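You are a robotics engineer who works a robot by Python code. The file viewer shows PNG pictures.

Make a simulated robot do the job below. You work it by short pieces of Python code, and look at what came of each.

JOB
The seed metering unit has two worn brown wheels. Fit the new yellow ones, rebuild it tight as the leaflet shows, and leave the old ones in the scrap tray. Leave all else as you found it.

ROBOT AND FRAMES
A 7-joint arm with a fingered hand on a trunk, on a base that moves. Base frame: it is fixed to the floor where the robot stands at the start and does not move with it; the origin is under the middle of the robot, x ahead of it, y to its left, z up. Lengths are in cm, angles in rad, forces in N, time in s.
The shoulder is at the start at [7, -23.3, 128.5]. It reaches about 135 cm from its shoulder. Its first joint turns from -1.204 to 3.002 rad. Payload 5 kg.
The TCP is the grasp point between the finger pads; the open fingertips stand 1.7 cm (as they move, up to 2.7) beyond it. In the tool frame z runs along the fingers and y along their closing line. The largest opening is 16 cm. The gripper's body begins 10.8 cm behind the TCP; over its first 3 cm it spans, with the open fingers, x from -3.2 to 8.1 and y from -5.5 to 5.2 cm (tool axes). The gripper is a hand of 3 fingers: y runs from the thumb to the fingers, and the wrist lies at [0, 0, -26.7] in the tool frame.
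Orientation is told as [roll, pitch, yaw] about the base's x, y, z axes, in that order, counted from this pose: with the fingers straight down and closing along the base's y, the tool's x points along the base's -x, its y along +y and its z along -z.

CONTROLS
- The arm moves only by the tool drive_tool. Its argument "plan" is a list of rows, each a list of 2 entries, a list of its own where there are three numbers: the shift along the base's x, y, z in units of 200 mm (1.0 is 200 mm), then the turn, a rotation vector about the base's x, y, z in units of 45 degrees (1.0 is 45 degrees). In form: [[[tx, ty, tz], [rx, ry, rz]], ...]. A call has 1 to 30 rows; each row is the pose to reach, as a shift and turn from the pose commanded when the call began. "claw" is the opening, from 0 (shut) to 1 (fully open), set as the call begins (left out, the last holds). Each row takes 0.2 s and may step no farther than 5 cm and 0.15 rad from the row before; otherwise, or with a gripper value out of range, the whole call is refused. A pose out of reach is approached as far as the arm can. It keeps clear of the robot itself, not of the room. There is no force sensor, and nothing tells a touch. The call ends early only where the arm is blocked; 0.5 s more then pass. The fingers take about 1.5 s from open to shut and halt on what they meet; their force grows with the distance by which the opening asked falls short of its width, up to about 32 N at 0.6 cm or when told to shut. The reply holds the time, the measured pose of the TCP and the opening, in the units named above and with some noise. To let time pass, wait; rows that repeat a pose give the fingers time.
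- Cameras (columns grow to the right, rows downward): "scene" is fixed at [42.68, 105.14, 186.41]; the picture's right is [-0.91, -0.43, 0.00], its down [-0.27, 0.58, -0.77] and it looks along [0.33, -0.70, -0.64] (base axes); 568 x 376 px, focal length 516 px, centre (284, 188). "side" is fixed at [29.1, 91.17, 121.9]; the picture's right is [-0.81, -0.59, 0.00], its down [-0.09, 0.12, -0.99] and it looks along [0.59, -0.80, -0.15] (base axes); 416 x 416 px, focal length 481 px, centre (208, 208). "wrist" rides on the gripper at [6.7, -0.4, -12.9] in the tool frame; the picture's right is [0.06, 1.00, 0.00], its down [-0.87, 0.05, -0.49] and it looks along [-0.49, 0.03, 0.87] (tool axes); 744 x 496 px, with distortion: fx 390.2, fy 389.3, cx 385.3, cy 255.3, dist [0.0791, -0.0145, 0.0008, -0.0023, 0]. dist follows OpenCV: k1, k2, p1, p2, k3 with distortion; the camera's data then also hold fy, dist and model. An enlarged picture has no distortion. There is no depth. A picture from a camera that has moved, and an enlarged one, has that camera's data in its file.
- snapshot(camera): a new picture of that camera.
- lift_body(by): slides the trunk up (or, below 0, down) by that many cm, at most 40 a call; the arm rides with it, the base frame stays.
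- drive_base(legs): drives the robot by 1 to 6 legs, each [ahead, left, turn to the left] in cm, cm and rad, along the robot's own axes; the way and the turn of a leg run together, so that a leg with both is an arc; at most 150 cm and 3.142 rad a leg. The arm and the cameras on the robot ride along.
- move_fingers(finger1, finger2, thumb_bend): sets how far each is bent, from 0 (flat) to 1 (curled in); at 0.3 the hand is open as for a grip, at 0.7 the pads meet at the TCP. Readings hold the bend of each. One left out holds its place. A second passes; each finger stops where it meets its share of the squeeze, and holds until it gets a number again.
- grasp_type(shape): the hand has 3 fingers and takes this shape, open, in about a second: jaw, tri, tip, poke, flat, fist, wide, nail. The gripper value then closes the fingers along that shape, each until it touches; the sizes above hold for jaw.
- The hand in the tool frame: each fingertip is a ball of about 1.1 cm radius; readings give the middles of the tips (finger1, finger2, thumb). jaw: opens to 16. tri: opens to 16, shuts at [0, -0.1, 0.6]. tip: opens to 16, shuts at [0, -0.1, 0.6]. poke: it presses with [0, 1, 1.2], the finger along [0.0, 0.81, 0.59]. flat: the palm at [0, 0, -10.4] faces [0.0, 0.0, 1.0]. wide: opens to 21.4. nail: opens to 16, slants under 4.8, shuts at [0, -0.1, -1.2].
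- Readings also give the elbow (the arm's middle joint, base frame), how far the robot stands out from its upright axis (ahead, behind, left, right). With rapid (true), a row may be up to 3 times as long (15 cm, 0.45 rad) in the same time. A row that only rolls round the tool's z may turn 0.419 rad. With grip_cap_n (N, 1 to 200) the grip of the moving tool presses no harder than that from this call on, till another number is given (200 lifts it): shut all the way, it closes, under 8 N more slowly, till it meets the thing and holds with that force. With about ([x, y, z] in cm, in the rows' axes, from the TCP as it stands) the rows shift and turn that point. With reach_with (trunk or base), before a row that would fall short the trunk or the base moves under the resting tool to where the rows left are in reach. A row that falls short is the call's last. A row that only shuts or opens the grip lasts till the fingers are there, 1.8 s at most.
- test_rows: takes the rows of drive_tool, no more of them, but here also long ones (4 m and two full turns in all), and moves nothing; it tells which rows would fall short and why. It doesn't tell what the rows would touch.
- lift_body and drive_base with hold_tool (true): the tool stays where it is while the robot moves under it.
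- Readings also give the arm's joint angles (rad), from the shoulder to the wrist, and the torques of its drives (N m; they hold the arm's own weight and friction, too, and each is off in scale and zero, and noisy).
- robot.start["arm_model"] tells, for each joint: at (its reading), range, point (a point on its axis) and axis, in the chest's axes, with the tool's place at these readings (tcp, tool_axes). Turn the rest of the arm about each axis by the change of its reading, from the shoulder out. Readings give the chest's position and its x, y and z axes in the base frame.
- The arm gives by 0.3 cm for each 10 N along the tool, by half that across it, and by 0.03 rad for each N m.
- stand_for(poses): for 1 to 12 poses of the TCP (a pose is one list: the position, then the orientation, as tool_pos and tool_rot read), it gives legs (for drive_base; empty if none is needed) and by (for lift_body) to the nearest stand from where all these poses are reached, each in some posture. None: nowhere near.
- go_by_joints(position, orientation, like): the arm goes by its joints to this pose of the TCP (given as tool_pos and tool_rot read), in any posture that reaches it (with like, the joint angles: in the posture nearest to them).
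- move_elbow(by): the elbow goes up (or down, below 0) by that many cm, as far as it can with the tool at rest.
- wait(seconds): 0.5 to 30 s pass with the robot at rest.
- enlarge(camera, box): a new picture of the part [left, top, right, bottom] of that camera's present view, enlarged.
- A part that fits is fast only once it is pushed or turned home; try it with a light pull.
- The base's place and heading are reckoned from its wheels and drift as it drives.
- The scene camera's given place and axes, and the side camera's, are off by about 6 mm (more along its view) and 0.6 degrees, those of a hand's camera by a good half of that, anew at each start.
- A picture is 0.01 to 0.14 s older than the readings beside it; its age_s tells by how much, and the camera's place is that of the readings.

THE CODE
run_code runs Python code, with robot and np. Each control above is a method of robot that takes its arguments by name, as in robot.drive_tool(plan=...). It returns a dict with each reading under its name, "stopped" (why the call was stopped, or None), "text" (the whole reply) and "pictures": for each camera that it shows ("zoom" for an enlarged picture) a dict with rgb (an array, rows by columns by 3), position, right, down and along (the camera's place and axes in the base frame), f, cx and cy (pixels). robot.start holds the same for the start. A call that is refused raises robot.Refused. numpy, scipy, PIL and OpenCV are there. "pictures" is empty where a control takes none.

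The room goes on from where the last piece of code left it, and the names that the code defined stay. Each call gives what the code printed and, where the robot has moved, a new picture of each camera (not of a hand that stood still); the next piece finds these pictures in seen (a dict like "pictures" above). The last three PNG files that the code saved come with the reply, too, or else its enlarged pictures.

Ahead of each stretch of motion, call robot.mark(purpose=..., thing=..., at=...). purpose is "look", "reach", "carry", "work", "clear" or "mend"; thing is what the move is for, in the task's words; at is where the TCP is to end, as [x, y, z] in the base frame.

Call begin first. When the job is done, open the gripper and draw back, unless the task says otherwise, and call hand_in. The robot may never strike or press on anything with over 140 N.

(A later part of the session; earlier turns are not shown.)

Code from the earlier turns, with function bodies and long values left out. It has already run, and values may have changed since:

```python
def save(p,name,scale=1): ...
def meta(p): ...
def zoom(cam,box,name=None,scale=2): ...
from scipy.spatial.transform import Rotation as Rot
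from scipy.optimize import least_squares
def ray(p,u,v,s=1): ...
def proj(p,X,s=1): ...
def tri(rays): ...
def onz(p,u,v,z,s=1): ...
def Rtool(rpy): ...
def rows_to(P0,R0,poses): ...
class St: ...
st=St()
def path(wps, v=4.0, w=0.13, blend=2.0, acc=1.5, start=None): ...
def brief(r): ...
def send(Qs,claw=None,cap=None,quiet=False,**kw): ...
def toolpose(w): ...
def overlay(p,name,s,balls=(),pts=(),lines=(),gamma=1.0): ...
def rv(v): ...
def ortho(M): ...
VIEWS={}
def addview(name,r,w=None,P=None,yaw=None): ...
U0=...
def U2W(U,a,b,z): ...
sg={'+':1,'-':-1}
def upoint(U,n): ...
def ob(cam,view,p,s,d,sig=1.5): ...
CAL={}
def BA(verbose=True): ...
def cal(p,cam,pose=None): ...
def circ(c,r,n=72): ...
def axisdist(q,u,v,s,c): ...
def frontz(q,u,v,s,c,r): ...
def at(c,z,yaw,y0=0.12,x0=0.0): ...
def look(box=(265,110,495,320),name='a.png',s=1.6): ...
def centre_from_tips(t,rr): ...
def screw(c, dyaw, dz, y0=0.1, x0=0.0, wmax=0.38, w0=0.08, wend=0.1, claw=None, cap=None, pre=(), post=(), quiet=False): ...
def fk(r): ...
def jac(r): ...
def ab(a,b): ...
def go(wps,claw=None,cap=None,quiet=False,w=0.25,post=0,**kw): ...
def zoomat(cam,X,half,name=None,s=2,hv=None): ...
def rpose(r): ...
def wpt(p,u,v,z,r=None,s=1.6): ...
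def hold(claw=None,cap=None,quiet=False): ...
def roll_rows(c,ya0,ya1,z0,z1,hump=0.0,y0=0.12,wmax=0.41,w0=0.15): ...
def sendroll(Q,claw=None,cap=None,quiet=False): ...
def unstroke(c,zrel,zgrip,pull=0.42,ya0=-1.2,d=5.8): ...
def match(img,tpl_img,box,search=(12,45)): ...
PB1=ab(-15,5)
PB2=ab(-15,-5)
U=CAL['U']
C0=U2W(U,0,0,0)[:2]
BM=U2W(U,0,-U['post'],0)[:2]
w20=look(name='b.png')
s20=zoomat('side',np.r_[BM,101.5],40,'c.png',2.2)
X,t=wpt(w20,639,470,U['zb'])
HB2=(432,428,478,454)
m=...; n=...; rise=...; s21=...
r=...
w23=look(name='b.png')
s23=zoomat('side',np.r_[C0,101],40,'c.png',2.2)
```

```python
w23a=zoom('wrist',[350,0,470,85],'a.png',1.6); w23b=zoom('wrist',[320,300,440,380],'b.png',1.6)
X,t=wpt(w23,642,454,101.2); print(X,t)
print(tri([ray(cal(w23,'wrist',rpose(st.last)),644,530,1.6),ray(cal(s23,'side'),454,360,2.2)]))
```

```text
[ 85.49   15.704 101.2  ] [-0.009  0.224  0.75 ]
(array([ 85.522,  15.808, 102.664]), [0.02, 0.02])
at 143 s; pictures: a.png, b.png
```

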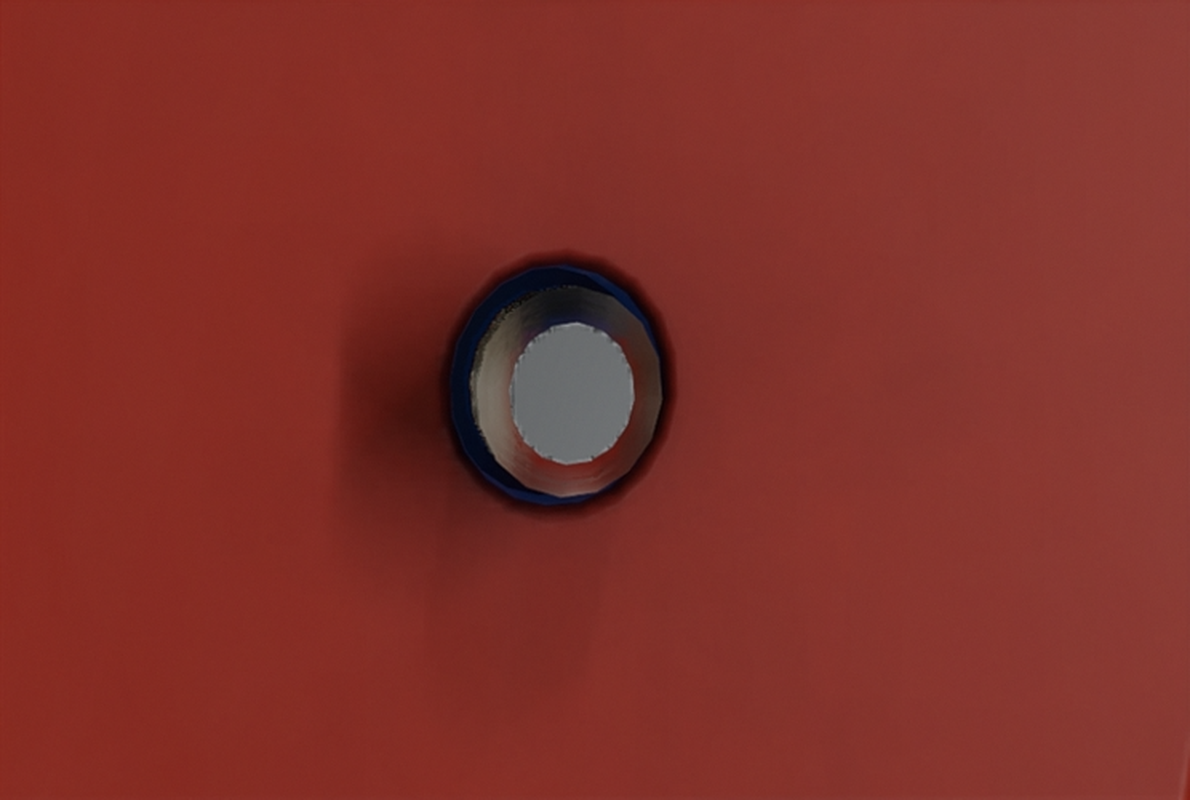

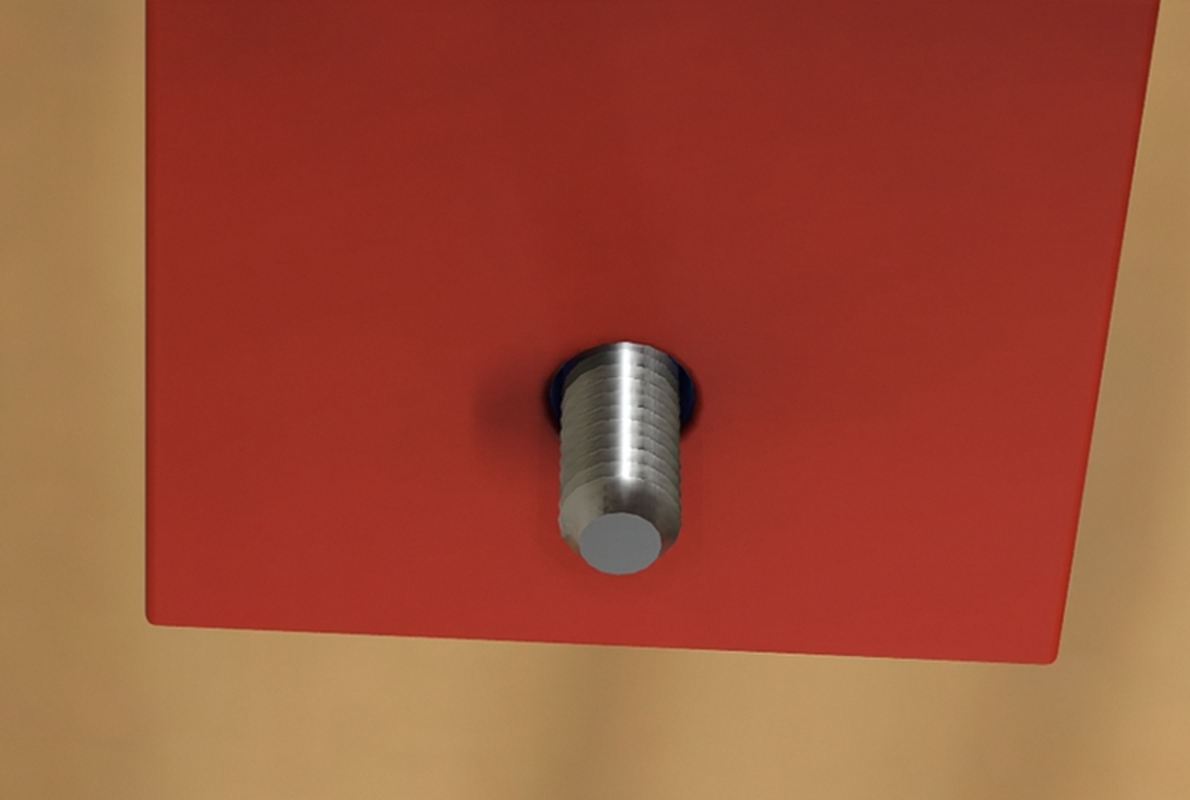

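```python
U0.update(zst=101.2,zsh=102.7); UK=list(U0)
_up=upoint
def upoint(U,n):
    if n[:4]=='stud': return U2W(U,0,sg[n[4]]*U['post'],U['zst'])
    if n=='shaft': return U2W(U,0,0,U['zsh'])
    return _up(U,n)
addview('v23',st.last); VIEWS['v23']['P']=(VIEWS['v23']['P']+st.P)/2
ob('wrist','v23',w23a,1.6,{'stud-':(572,393)},3); ob('wrist','v23',w23b,1.6,{'stud+':(620,543)},3); ob('wrist','v23',w23,1.6,{'shaft':(644,530)},2)
ob('side',None,s23,2.2,{'shaft':(454,360),'stud+':(176,502)},2)
BA(); U=CAL['U']; C0=U2W(U,0,0,0)[:2]; BP=U2W(U,0,U['post'],0)[:2]; BM=U2W(U,0,-U['post'],0)[:2]
P,R=CAL['V']['v23']; print(P,st.P,R.T@(np.r_[C0,101.2]-P))
st.P=P.copy()
r=send([np.array(at(C0,101.97,1.416))],quiet=True)
r=hold(claw=0.0,cap=12); print(centre_from_tips(r['fingertips'],2.5))
s24=zoomat('side',np.r_[C0,101],40,'a.png',2.2)
robot.mark(purpose='carry',thing='bush',at=[float(C0[0]),float(C0[1]),105.5])
r=go([(st.P[0],st.P[1],103.2,1.416)],v=0.6)
w25=look(name='b.png'); s25=zoomat('side',np.r_[C0,101],40,'c.png',2.2)
```

```text
rms 0.5270054391962906
   ('side', None, 'grey') [0.021 2.754]
scene [ 0.662  0.316 -1.625  0.009 -0.008  0.006] side [ 0.136  0.54   0.084 -0.004  0.007 -0.003] mount [-0.116 -0.136 -0.214 -0.004  0.002 -0.002] sd [0.038 0.034 0.054 0.001 0.001 0.002]
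{'cx': (85.44, 0.033), 'cy': (15.958, 0.032), 'yaw': (-0.155, 0.002), 'zt': (85.202, 0.082), 'zg': (87.034, 0.089), 'sx': (3.789, 0.015), 'sy': (9.769, 0.021), 'gx': (4.9, 0.027), 'gy': (10.883, 0.032), 'zs': (87.195, 0.076), 'post': (6.485, 0.017), 'zb': (101.797, 0.06), 'zgr': (103.31, 0.065), 'px': (2.367, 0.009), 'py': (8.151, 0.018), 'zp': (100.195, 0.061), 'tp': (0.726, 0.027), 'pox': (-0.001, 0.013), 'poy': (0.01, 0.011), 'poa': (-0.0, 0.001), 'zst': (101.192, 0.062), 'zsh': (102.691, 0.063)}
v0 [-0.016 -0.042  0.003]; v1 [-0.053 -0.028  0.027]; v2 [ 0.065  0.018 -0.082]; v4 [-0.048  0.002 -0.021]; v9 [0.044 0.009 0.023]; v18 [0.012 0.039 0.048]; v20 [-0.018 -0.004 -0.019]; v23 [ 0.01  -0.001  0.022]; 
{'y1': array([82.033, -5.83 , 87.573]), 'y2': array([91.325, -3.997, 87.596]), 'g4': array([ 85.433,  15.985, 103.622]), 'gp': array([73.788, 32.489, 87.124]), 'b18': array([71.384, 23.122, 87.144])}
[ 85.644  15.799 102.007] [ 85.557  15.939 102.02 ] [-0.126  0.226  0.807]
t 148.4 stop None | cmd [ 85.558  15.94  101.97 ] 1.416 | pos [85.6, 16.05, 102.04] [0.002, -0.002, 1.413] w 2.62
  tips [[1.52, 2.65, 0.69], [-1.52, 2.55, 0.73], [-0.07, -2.07, 0.41]] bend [0.62, 0.62, 0.65]
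  q [1.977, -0.042, -2.079, 1.267, -1.183, 0.539, -0.105] tq [40.38, 6.6, 8.22, -5.84, -0.25, -0.93, 0.17]
[0.069 0.511 2.585]
t 149.8 stop None | cmd [ 85.558  15.94  103.2  ] 1.416 | pos [85.66, 16.07, 103.18] [-0.001, -0.002, 1.413] w 1.46
  tips [[1.44, 1.4, 0.44], [-1.5, 1.43, 0.45], [-0.02, -1.23, 0.19]] bend [0.69, 0.7, 0.68]
  q [1.991, -0.04, -2.073, 1.267, -1.194, 0.546, -0.106] tq [40.35, 4.63, 8.72, -5.26, -0.22, 0.31, 0.09]
at 151 s; pictures: scene, wrist, side, a.png, b.png, c.png
```

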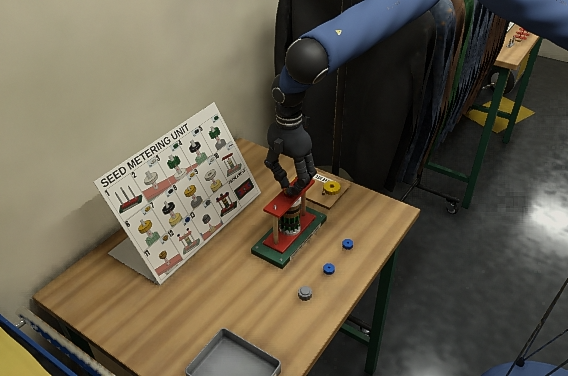

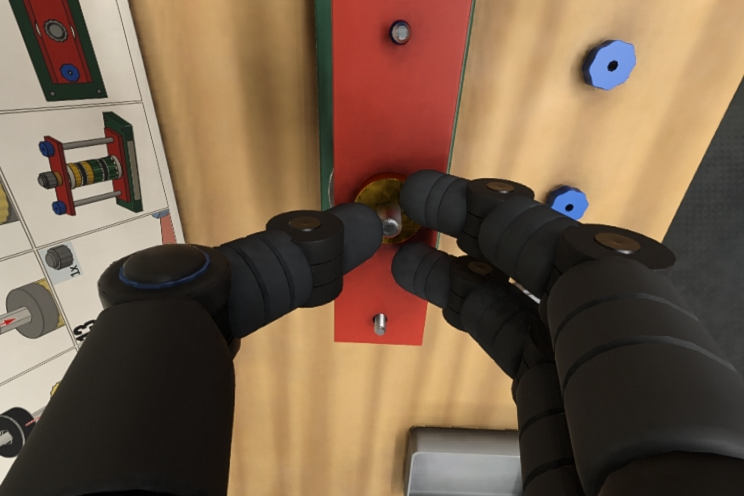

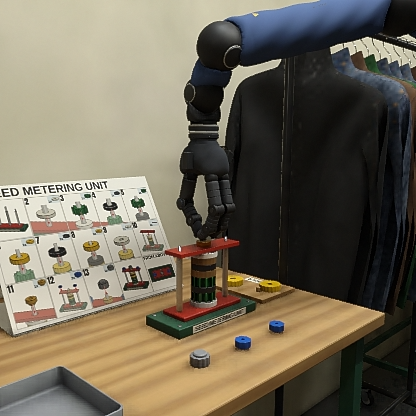

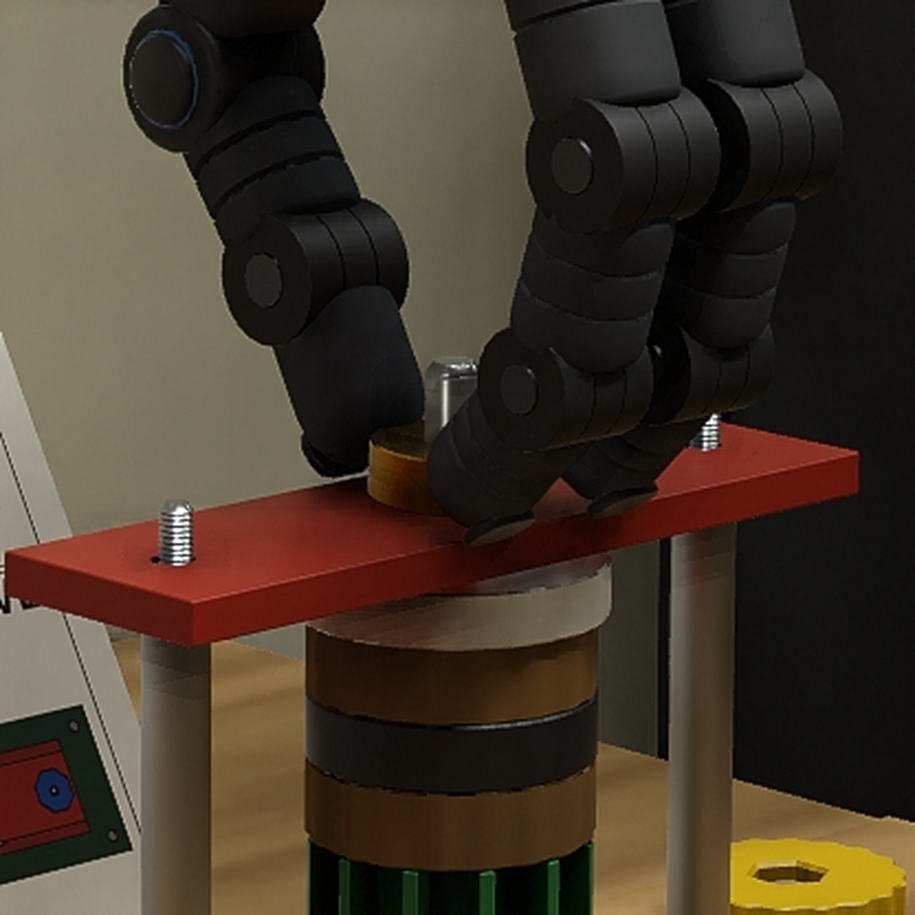

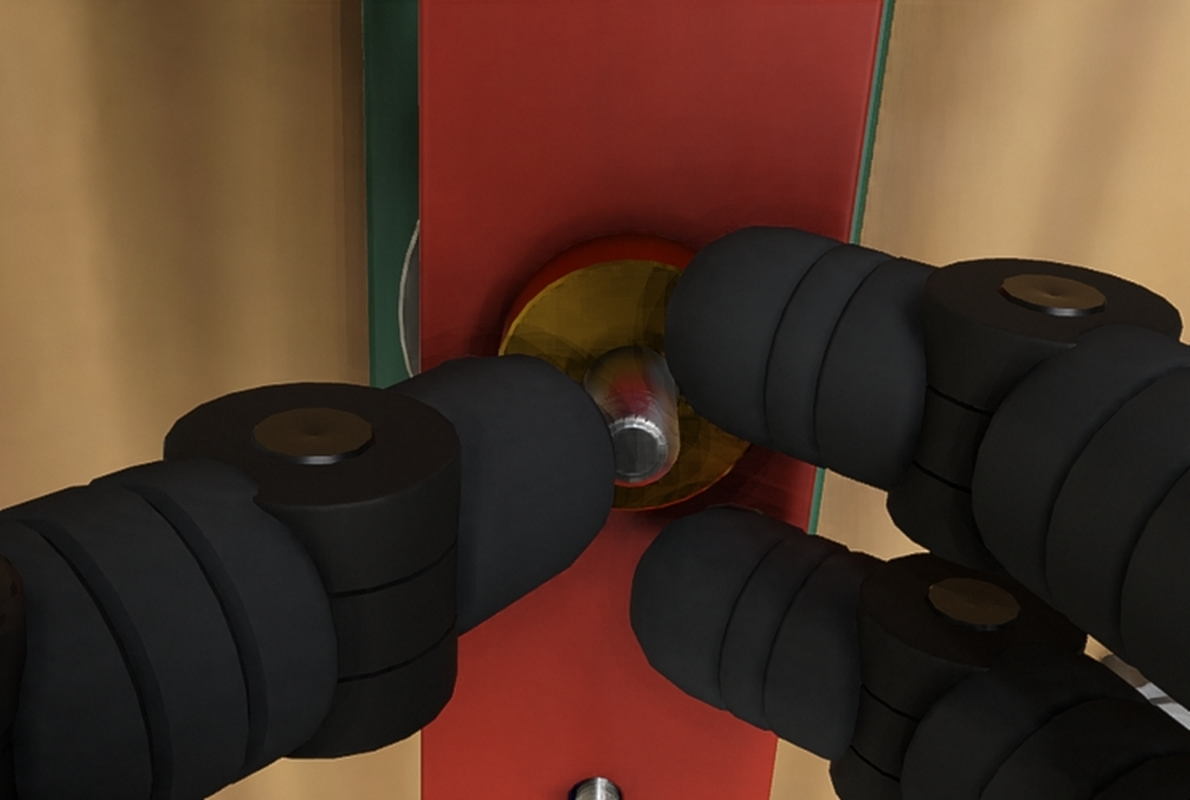

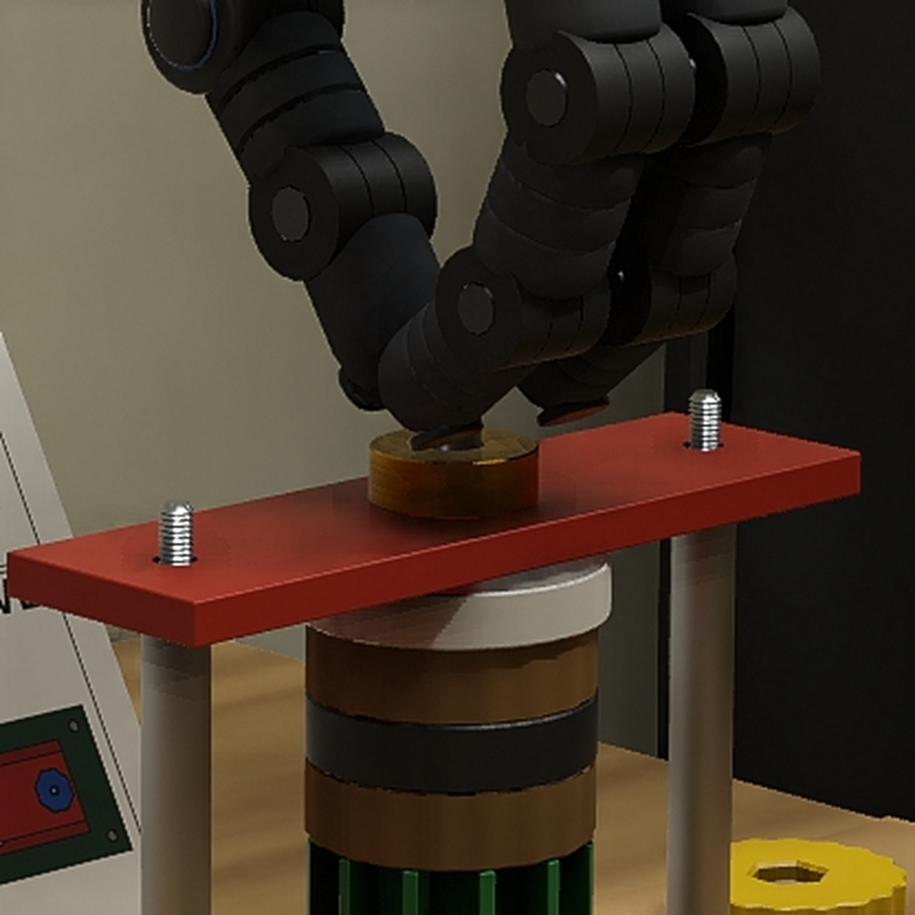

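```python
st.tilt=0.0
def Rof(yaw,tilt): return Rtool([0,0,yaw])@rv([tilt,0,0])
def send(Qs,claw=None,cap=None,quiet=False,tilt=None,**kw):
    Qs=np.atleast_2d(Qs); t1=st.tilt if tilt is None else tilt
    T=st.tilt+(t1-st.tilt)*np.minimum(1,np.arange(1,len(Qs)+1)/max(1,len(Qs)*0.6))
    for k in range(0,len(Qs),30):
        C=Qs[k:k+30]; Rc=Rof(st.yaw,st.tilt); plan=[]
        for q,t in zip(C,T[k:k+30]):
            rot=np.array([0,0,q[3]-st.yaw]) if abs(t-st.tilt)<1e-12 else Rot.from_matrix(Rof(q[3],t)@Rc.T).as_rotvec()
            plan.append([list(map(float,(q[:3]-st.P)/20)),list(map(float,rot/(np.pi/4)))])
        a=dict(plan=plan,**kw)
        if claw is not None and k==0: a['claw']=float(claw); st.claw=claw
        if cap is not None and k==0: a['grip_cap_n']=cap
        r=robot.drive_tool(**a)
        st.P=C[-1][:3].copy(); st.yaw=float(C[-1][3]); st.tilt=float(T[k:k+30][-1]); st.last=r
        st.log.append(dict(P=st.P.copy(),yaw=st.yaw,r={k_:v_ for k_,v_ in r.items() if k_ not in('pictures',)}))
        if r.get('stopped'):
            print('STOPPED',r['text']); raise RuntimeError('stopped')
    if not quiet: brief(r)
    return r
def go(wps,claw=None,cap=None,quiet=False,w=0.25,post=0,tilt=None,**kw):
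    Q=path(wps,w=w,**kw)
    if post: Q=np.r_[Q,[Q[-1]]*post]
    if np.abs(np.diff(np.r_[st.yaw,Q[:,3]])).max()>0.145: return send(Q,claw,cap,quiet,tilt,rapid=True)
    return send(Q,claw,cap,quiet,tilt)
robot.mark(purpose='mend',thing='bush',at=[float(C0[0]),float(C0[1]),102.0])
r=hold(claw=0.24,quiet=True)
r=go([at(C0,103.2,0.3),at(C0,102.0,-0.155)],v=0.6,tilt=-0.04,blend=0.3)
w26=look(name='b.png'); s26=zoomat('side',np.r_[C0,101],40,'c.png',2.2)
```

```text
t 154.4 stop None | cmd [ 85.421  15.84  102.   ] -0.155 | pos [85.27, 16.01, 102.14] [0.04, 0.002, -0.151] w 3.81
  tips [[1.56, 3.05, 0.58], [-1.47, 2.96, 0.65], [-0.02, -3.11, 0.54]] bend [0.6, 0.6, 0.61]
  q [1.923, 0.01, -1.963, 1.281, -1.255, 0.45, 1.433] tq [40.86, 4.08, 10.27, -3.81, 0.08, -0.37, 0.12]
at 154 s; pictures: scene, wrist, side, b.png, c.png
```

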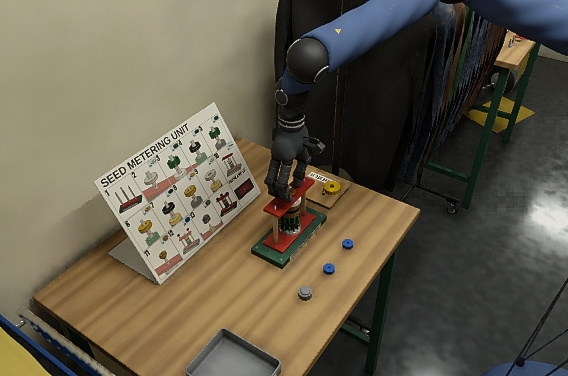

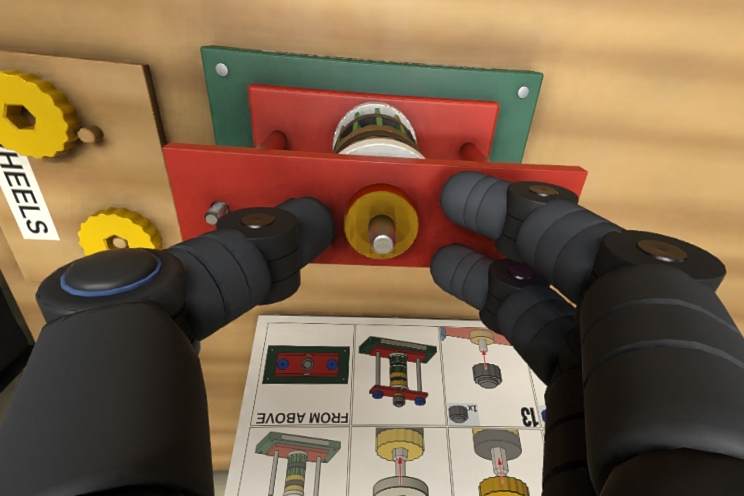

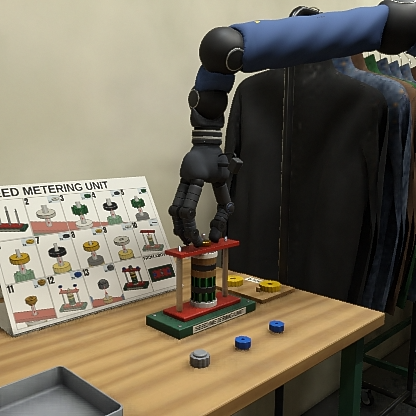

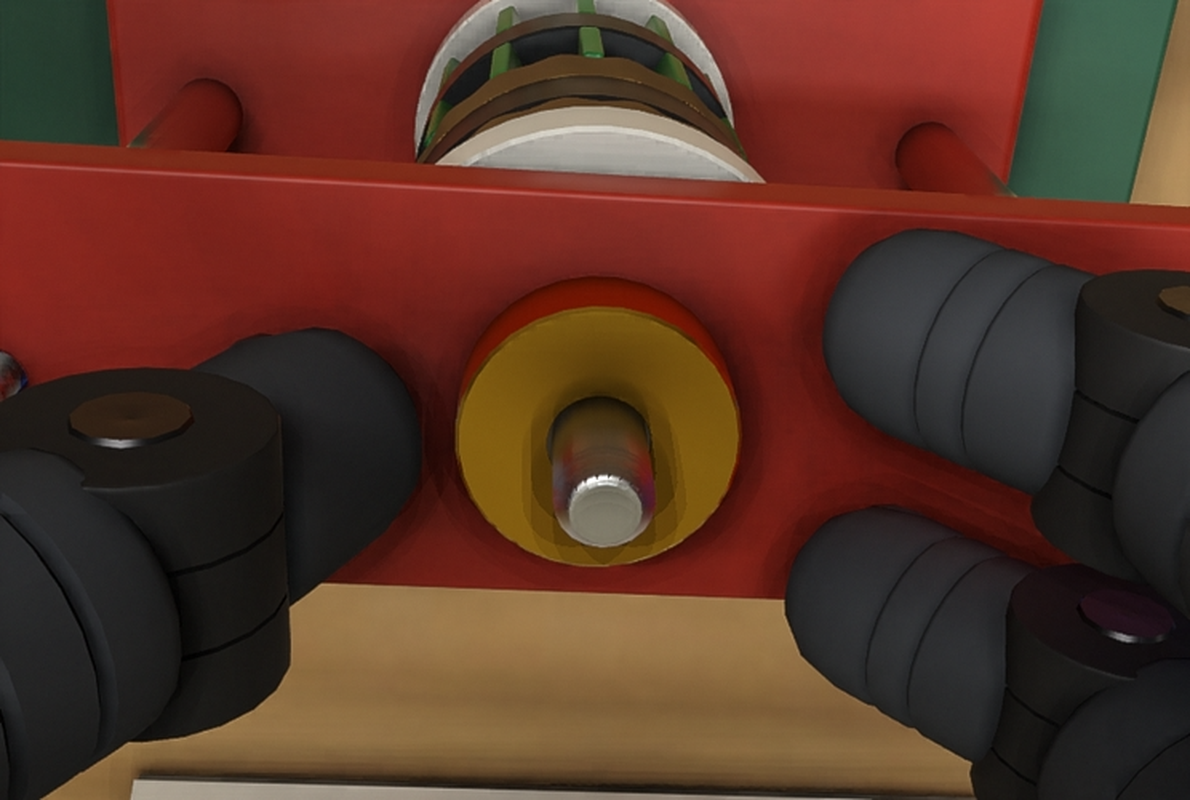

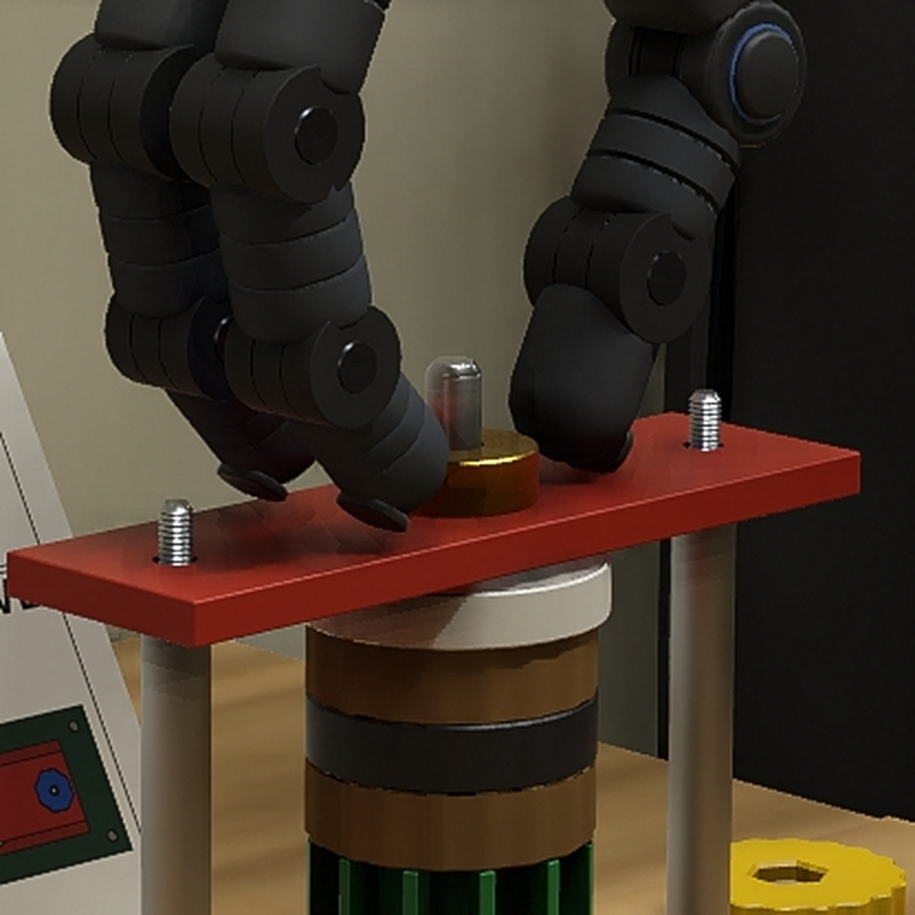

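```python
def locate(obs,r=None,extra=()):
    # obs: list of (pic,scale,name or xyz,u,v,sigma_px)
    r=r or st.last; P0,R0=rpose(r); P0=(P0+st.P)/2 if r is st.last else P0
    def res(x):
        P,R=P0+x[:3],rv(x[3:])@R0; out=[]
        for p,s,n,u,v,sig in obs:
            X=upoint(U,n) if isinstance(n,str) else np.array(n)
            out+=list((proj(cal(p,'wrist',(P,R)),X,s)[0]-[u,v])/sig)
        return np.r_[out,x[:3]/0.12,x[3:]/0.002]
    s=least_squares(res,np.zeros(6)); sd=np.sqrt(np.diag(np.linalg.inv(s.jac.T@s.jac)))
    P,R=P0+s.x[:3],rv(s.x[3:])@R0
    print('located',P,'sd',sd[:3],'res',s.fun[:-6].round(1)); return P,R
def blob(p,u,v,rad,s=1):
    # centroid of a bright round spot near (u,v)
    g=p['rgb'].astype(float)[:,:,0]; u/=s;v/=s;rad/=s
    for _ in range(3):
        yy,xx=np.mgrid[:g.shape[0],:g.shape[1]]; m=(xx+.5-u)**2+(yy+.5-v)**2<rad**2
        lo,hi=np.percentile(g[m],[10,95]); wgt=np.clip((g-lo)/(0.6*(hi-lo)),0,1)*m; wgt[wgt<0.3]=0
        u,v=(wgt*(xx+.5)).sum()/wgt.sum(),(wgt*(yy+.5)).sum()/wgt.sum()
    return u*s,v*s
def screws(W,names,rad=11):
    out=[]
    for n in names:
        u,v=proj(cal(W,'wrist',rpose(st.last)),upoint(U,n))[0]; u2,v2=blob(W,u,v,rad); out.append((W,1,n,u2,v2,0.5))
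    return out
W=seen['wrist']
P,R=locate([(w26,1.6,'shaft',605,515,2),(W,1,'stud-',211,218,1)]+screws(W,['s--','s-+']))
print('bush in tool',R.T@(np.r_[C0,101.2]-P),'tips',P+np.array(st.last['fingertips'])@R.T)
```

```text
located [ 85.434  16.134 102.15 ] sd [0.023 0.016 0.043] res [ 0.3 -1.  -0.3  1.4 -0.3  0.1  0.6  0.6]
bush in tool [-0.033 -0.211  0.942] tips [[ 84.352  19.405 101.695]
 [ 87.335  18.864 101.619]
 [ 84.99   13.081 101.485]]
at 154 s; pictures: none, as the robot has not moved
```

```python
st.P=P.copy()
r=send([np.array(at(C0,102.0,-0.155,0.15))],quiet=True)
r=hold(claw=0.0,cap=15); print(centre_from_tips(r['fingertips'],2.5))
w27=look(name='a.png')
cc=centre_from_tips(r['fingertips'],2.5)
if cc[2]<2.62 and abs(cc[1]-0.15)<0.25:
    robot.mark(purpose='carry',thing='bush',at=[float(C0[0]),float(C0[1]),105.5])
    r=go([(st.P[0],st.P[1],102.8,st.yaw)],v=0.5)
w28=look(name='b.png'); s28=zoomat('side',np.r_[C0,101],40,'c.png',2.2)
```

```text
t 156.4 stop None | cmd [ 85.417  15.81  102.   ] -0.155 | pos [85.61, 15.8, 102.12] [0.04, 0.002, -0.149] w 2.0
  tips [[1.5, 2.0, 0.58], [-1.54, 1.95, 0.54], [0.01, -2.14, 0.43]] bend [0.66, 0.66, 0.64]
  q [1.923, 0.014, -1.965, 1.283, -1.255, 0.45, 1.428] tq [39.99, 4.1, 9.49, -4.4, 0.08, -0.31, 0.12]
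[0.009 0.198 2.338]
t 157.3 stop None | cmd [ 85.417  15.81  102.8  ] -0.155 | pos [85.34, 15.62, 102.67] [0.042, 0.002, -0.149] w 1.61
  tips [[1.47, 1.67, 0.46], [-1.46, 1.62, 0.62], [-0.05, -1.64, 0.26]] bend [0.68, 0.67, 0.66]
  q [1.93, 0.019, -1.958, 1.288, -1.258, 0.452, 1.429] tq [41.57, 5.5, 9.84, -4.16, -0.49, -0.47, 0.16]
at 158 s; pictures: scene, wrist, side, a.png, b.png, c.png
```

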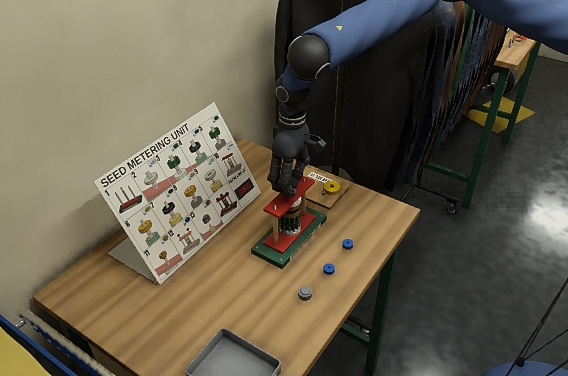

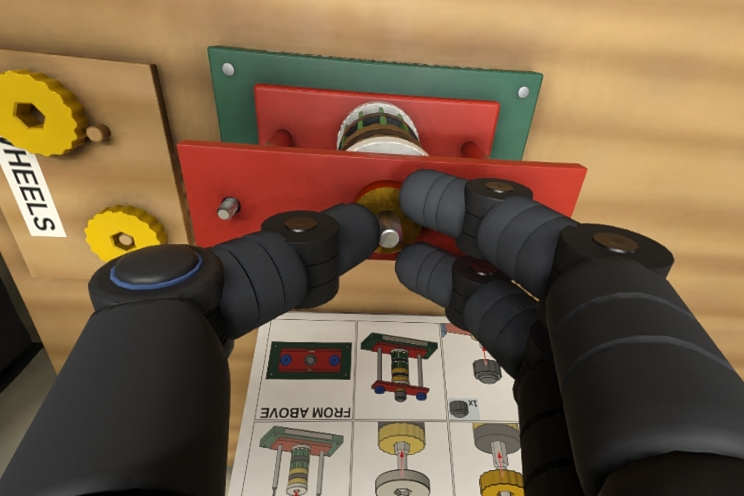

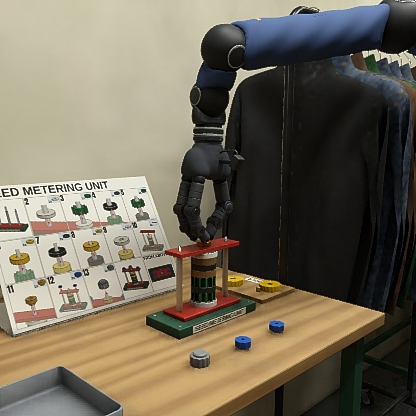

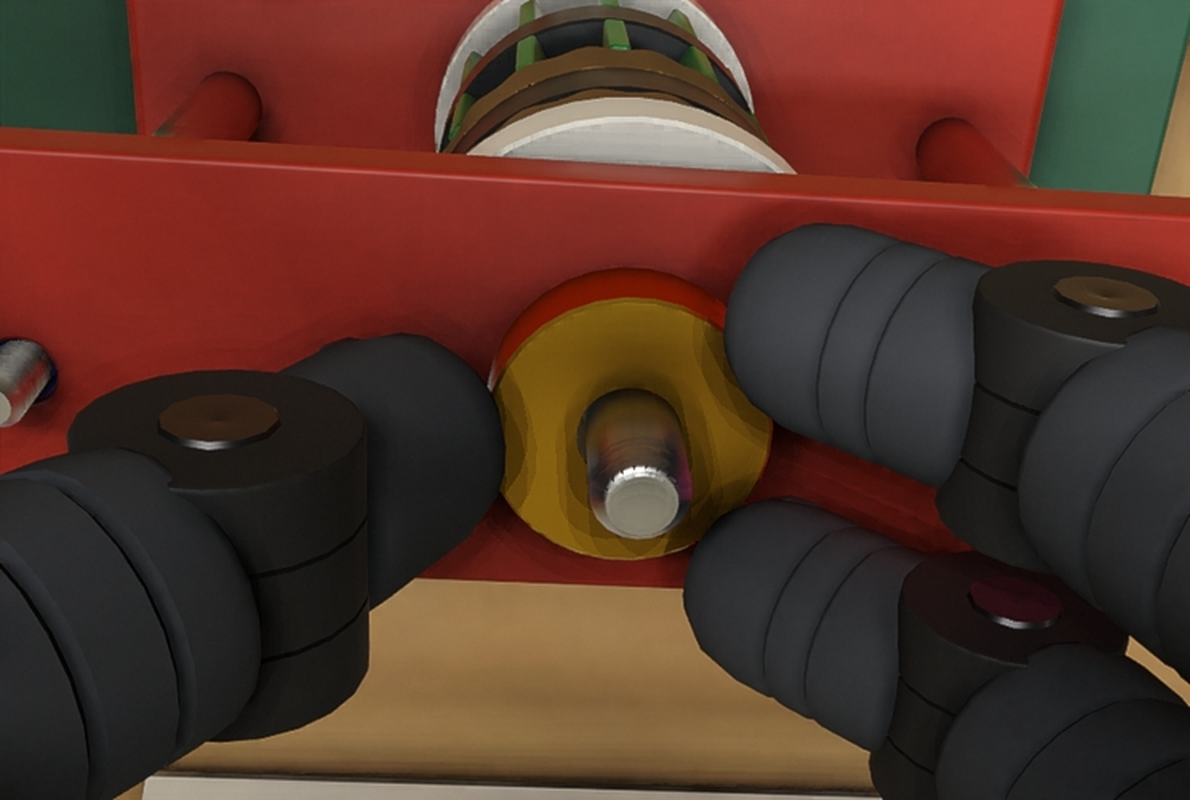

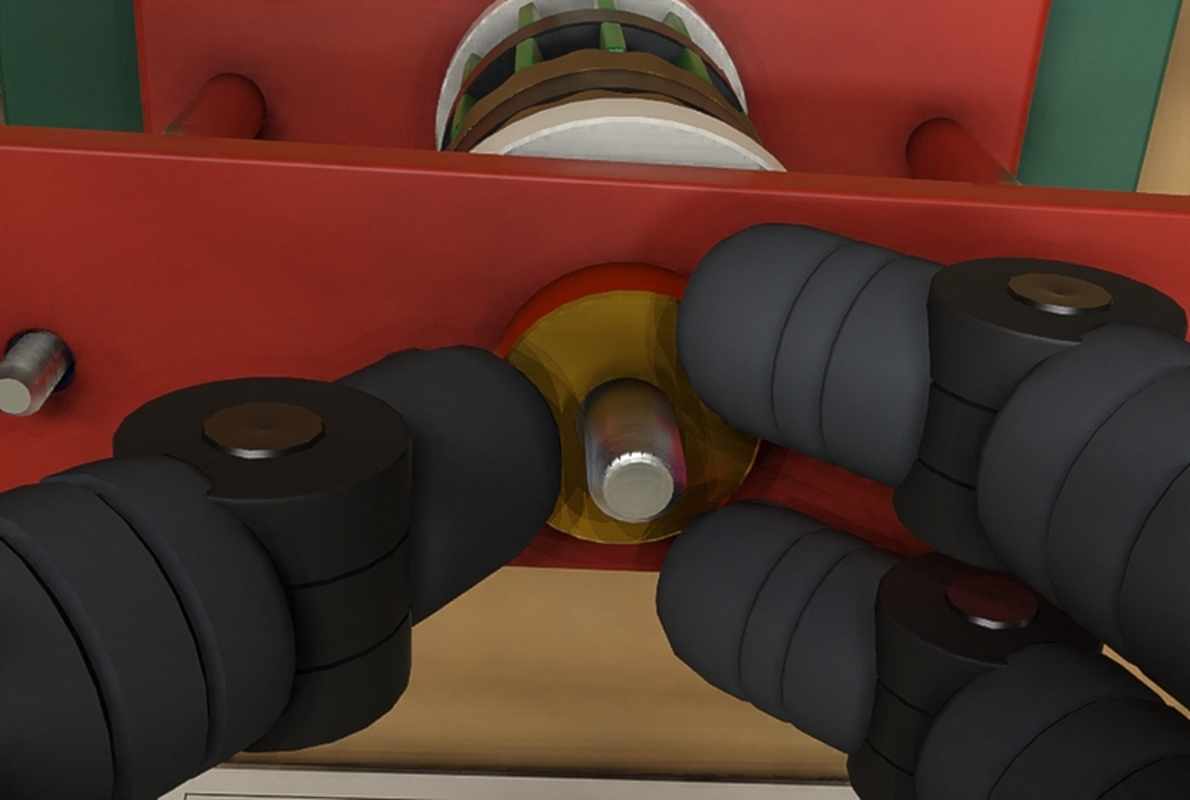

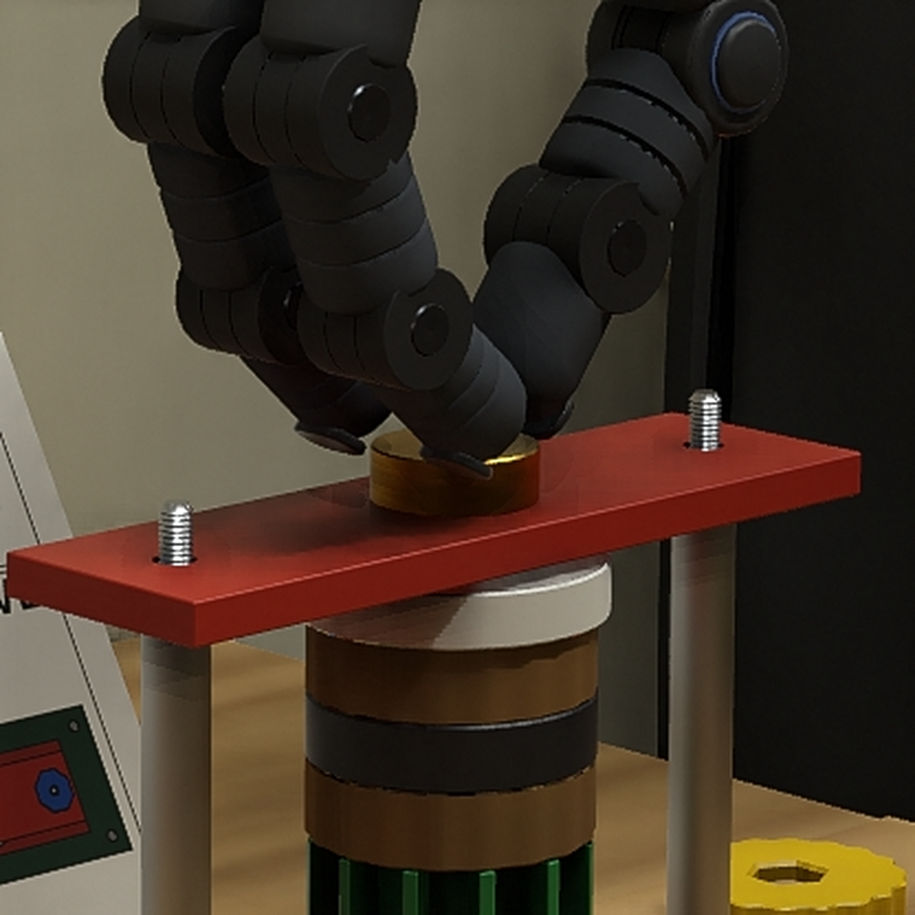

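```python
robot.mark(purpose='mend',thing='bush',at=[float(C0[0]),float(C0[1]),101.85])
r=hold(claw=0.225,quiet=True)
r=go([at(C0,101.68,-0.155,0.15)],v=0.5,tilt=-0.025,post=1)
w29=look(name='b.png'); s29=zoomat('side',np.r_[C0,101],40,'c.png',2.2); W=robot.snapshot(camera='wrist')['pictures']['wrist']
def blobz(p,n,rad,s=1.6,pose=None):
    u,v=proj(cal(p,'wrist',pose or rpose(st.last)),upoint(U,n),s)[0]; return (p,s,n)+blob(p,u,v,rad,s)+(2,)
```

```text
t 159.9 stop None | cmd [ 85.417  15.81  101.68 ] -0.155 | pos [85.44, 15.64, 102.02] [0.021, 0.004, -0.155] w 3.62
  tips [[1.52, 2.8, 0.69], [-1.5, 2.84, 0.55], [0.04, -2.88, 0.36]] bend [0.61, 0.61, 0.61]
  q [1.95, -0.009, -2.021, 1.279, -1.222, 0.49, 1.449] tq [36.77, 3.02, 6.74, -4.42, 0.34, -0.7, 0.01]
at 160 s; pictures: scene, wrist, side, b.png, c.png
```

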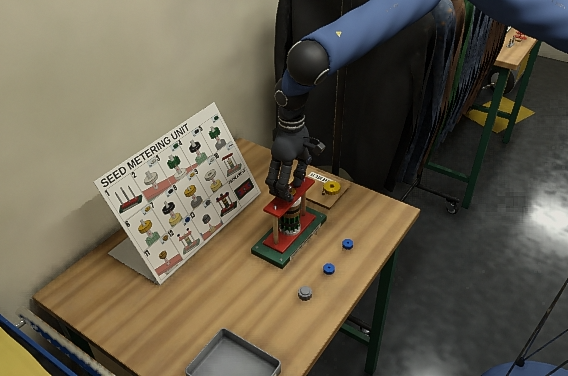

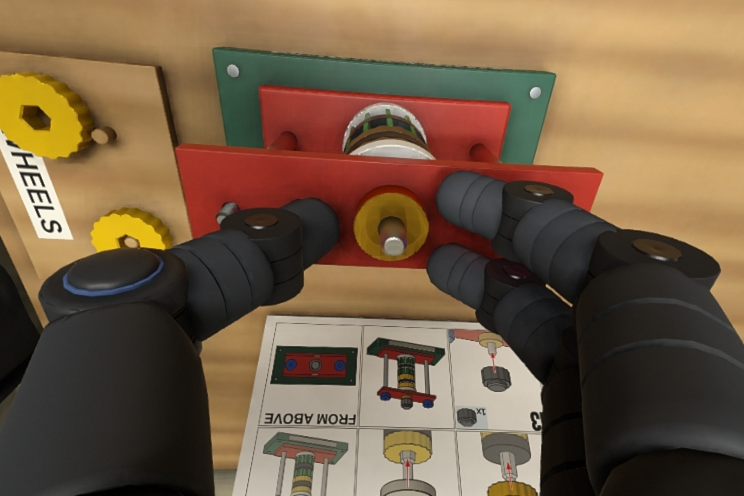

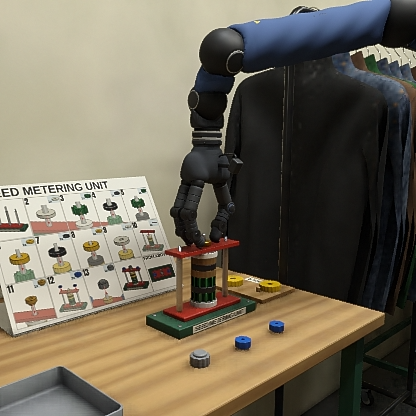

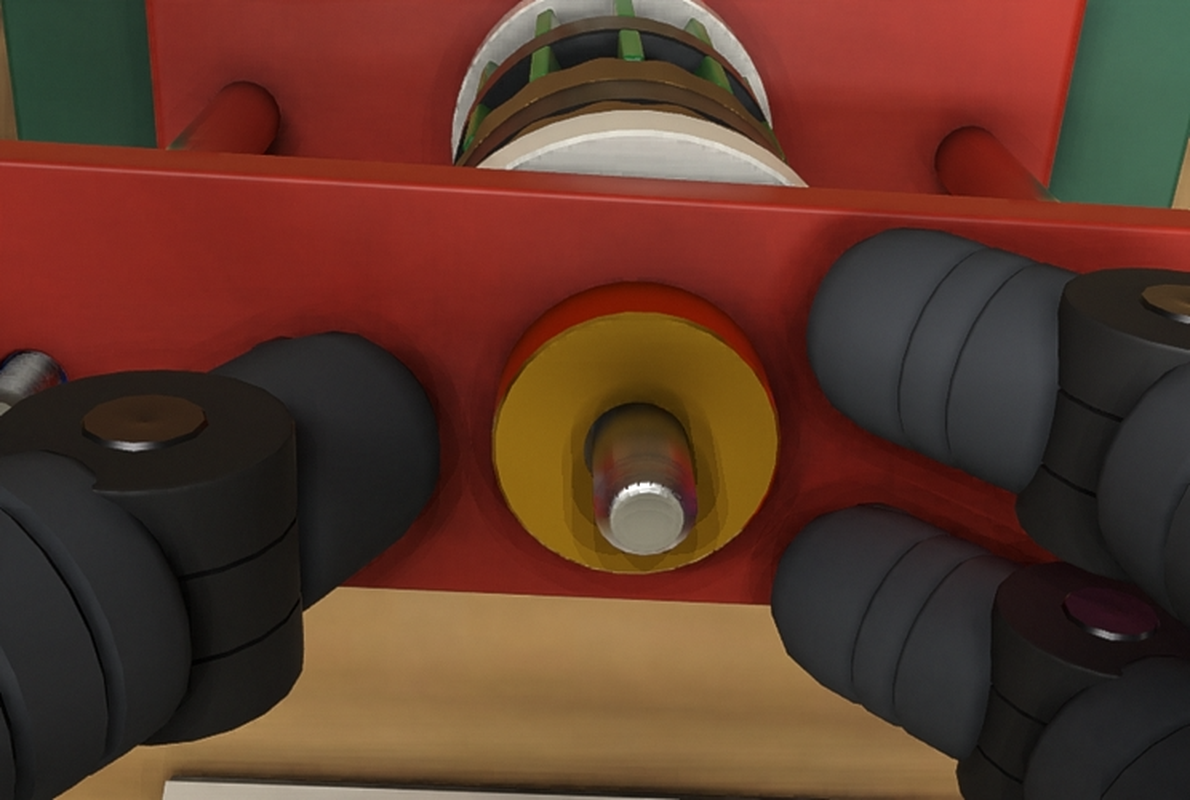

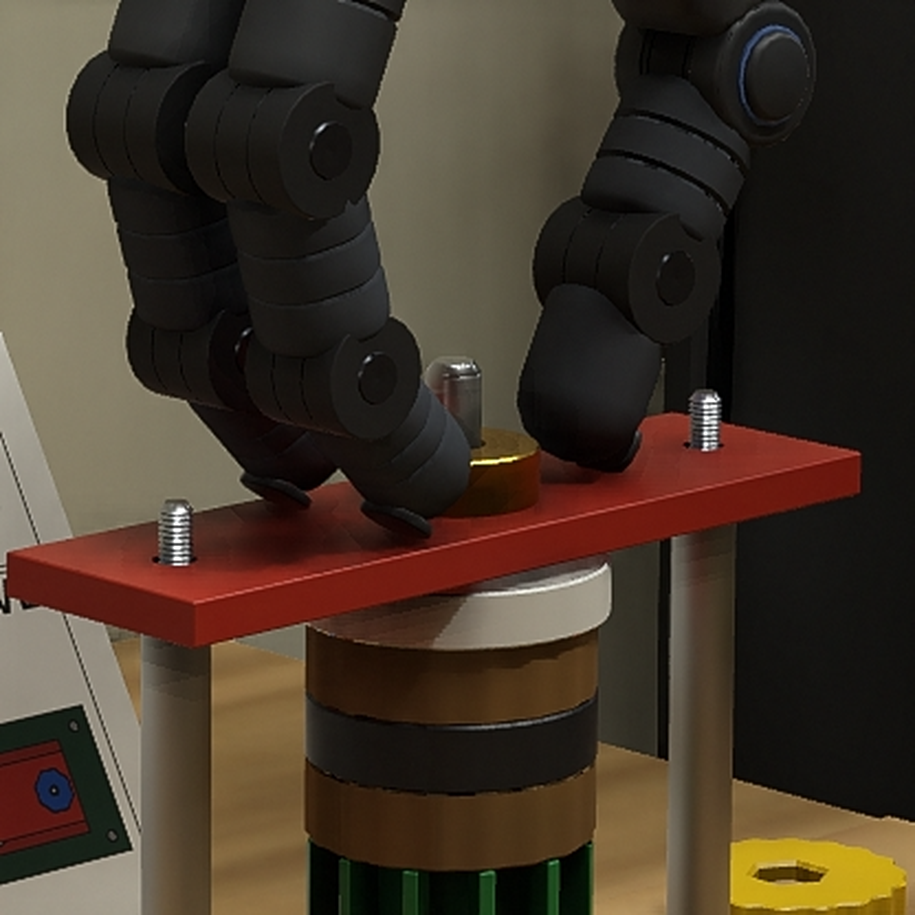

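```python
P,R=locate([(w29,1.6,'shaft',646,521,2)]+screws(W,['s--','s-+']))
print('bush in tool',R.T@(np.r_[C0,101.2]-P),'tips',P+np.array(st.last['fingertips'])@R.T)
tp=P+np.array(st.last['fingertips'])@R.T
sz=zoomat('side',np.r_[C0,101],22)
overlay(cal(sz,'side'),'a.png',2.4,[(t,1.1) for t in tp],lines=[circ(np.r_[C0,101.2],1.5),circ(np.r_[C0,100.2],1.5)],gamma=0.55)
```

```text
located [ 85.42   15.746 101.952] sd [0.026 0.017 0.048] res [ 0.1 -0.4 -0.7  0.5  0.7  0.3]
bush in tool [0.011 0.197 0.757] tips [[ 84.349  18.761 101.326]
 [ 87.339  18.333 101.457]
 [ 84.937  12.915 101.532]]
at 160 s; pictures: a.png
```

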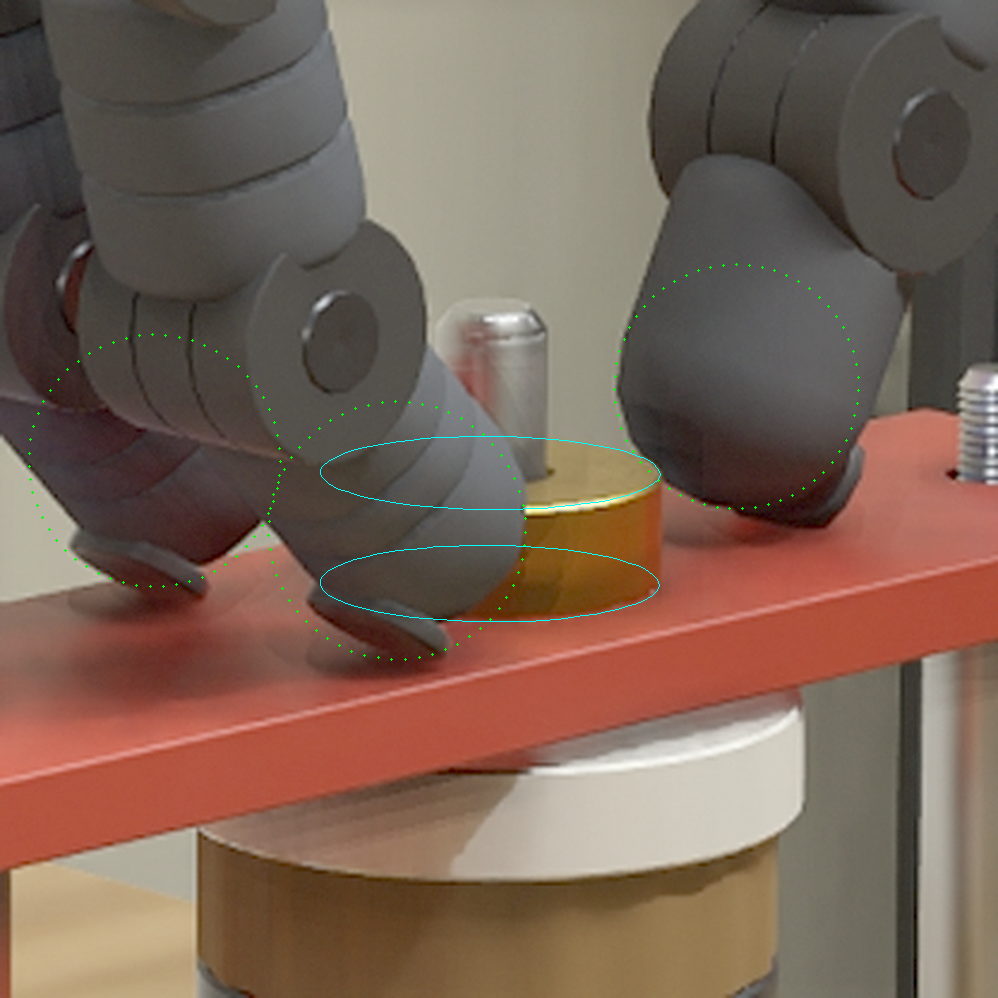

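```python
r=hold(claw=0.0,cap=20); print(centre_from_tips(r['fingertips'],2.5))
w30=look(name='a.png')
robot.mark(purpose='carry',thing='bush',at=[float(C0[0]),float(C0[1]),105.5])
q0=np.r_[st.P,st.yaw]
r=send([q0+[0,0,d,0] for d in (0.15,0.3,0.45,0.6,0.8)]); print(centre_from_tips(r['fingertips'],2.5))
w31=look(name='b.png'); sz=zoomat('side',np.r_[C0,101],22); overlay(sz,'c.png',2.4,gamma=0.6)
```

```text
t 161.8 stop None | cmd [ 85.417  15.81  101.68 ] -0.155 | pos [85.48, 15.64, 101.98] [0.022, 0.003, -0.154] w 1.94
  tips [[1.52, 1.91, 0.58], [-1.48, 1.83, 0.58], [0.01, -2.0, 0.41]] bend [0.66, 0.66, 0.65]
  q [1.95, -0.007, -2.019, 1.281, -1.218, 0.489, 1.449] tq [35.26, 1.66, 7.12, -2.63, 0.33, -0.25, 0.21]
[0.064 0.226 2.226]
t 163.3 stop None | cmd [ 85.417  15.81  102.48 ] -0.155 | pos [85.37, 15.59, 102.38] [0.025, 0.004, -0.154] w 1.8
  tips [[1.5, 1.8, 0.55], [-1.48, 1.73, 0.49], [0.01, -1.78, 0.43]] bend [0.67, 0.67, 0.66]
  q [1.962, -0.005, -2.028, 1.29, -1.206, 0.503, 1.457] tq [39.55, 3.76, 9.09, -4.5, -0.06, -0.08, 0.08]
[0.044 0.306 2.086]
at 163 s; pictures: scene, wrist, side, a.png, b.png, c.png
```

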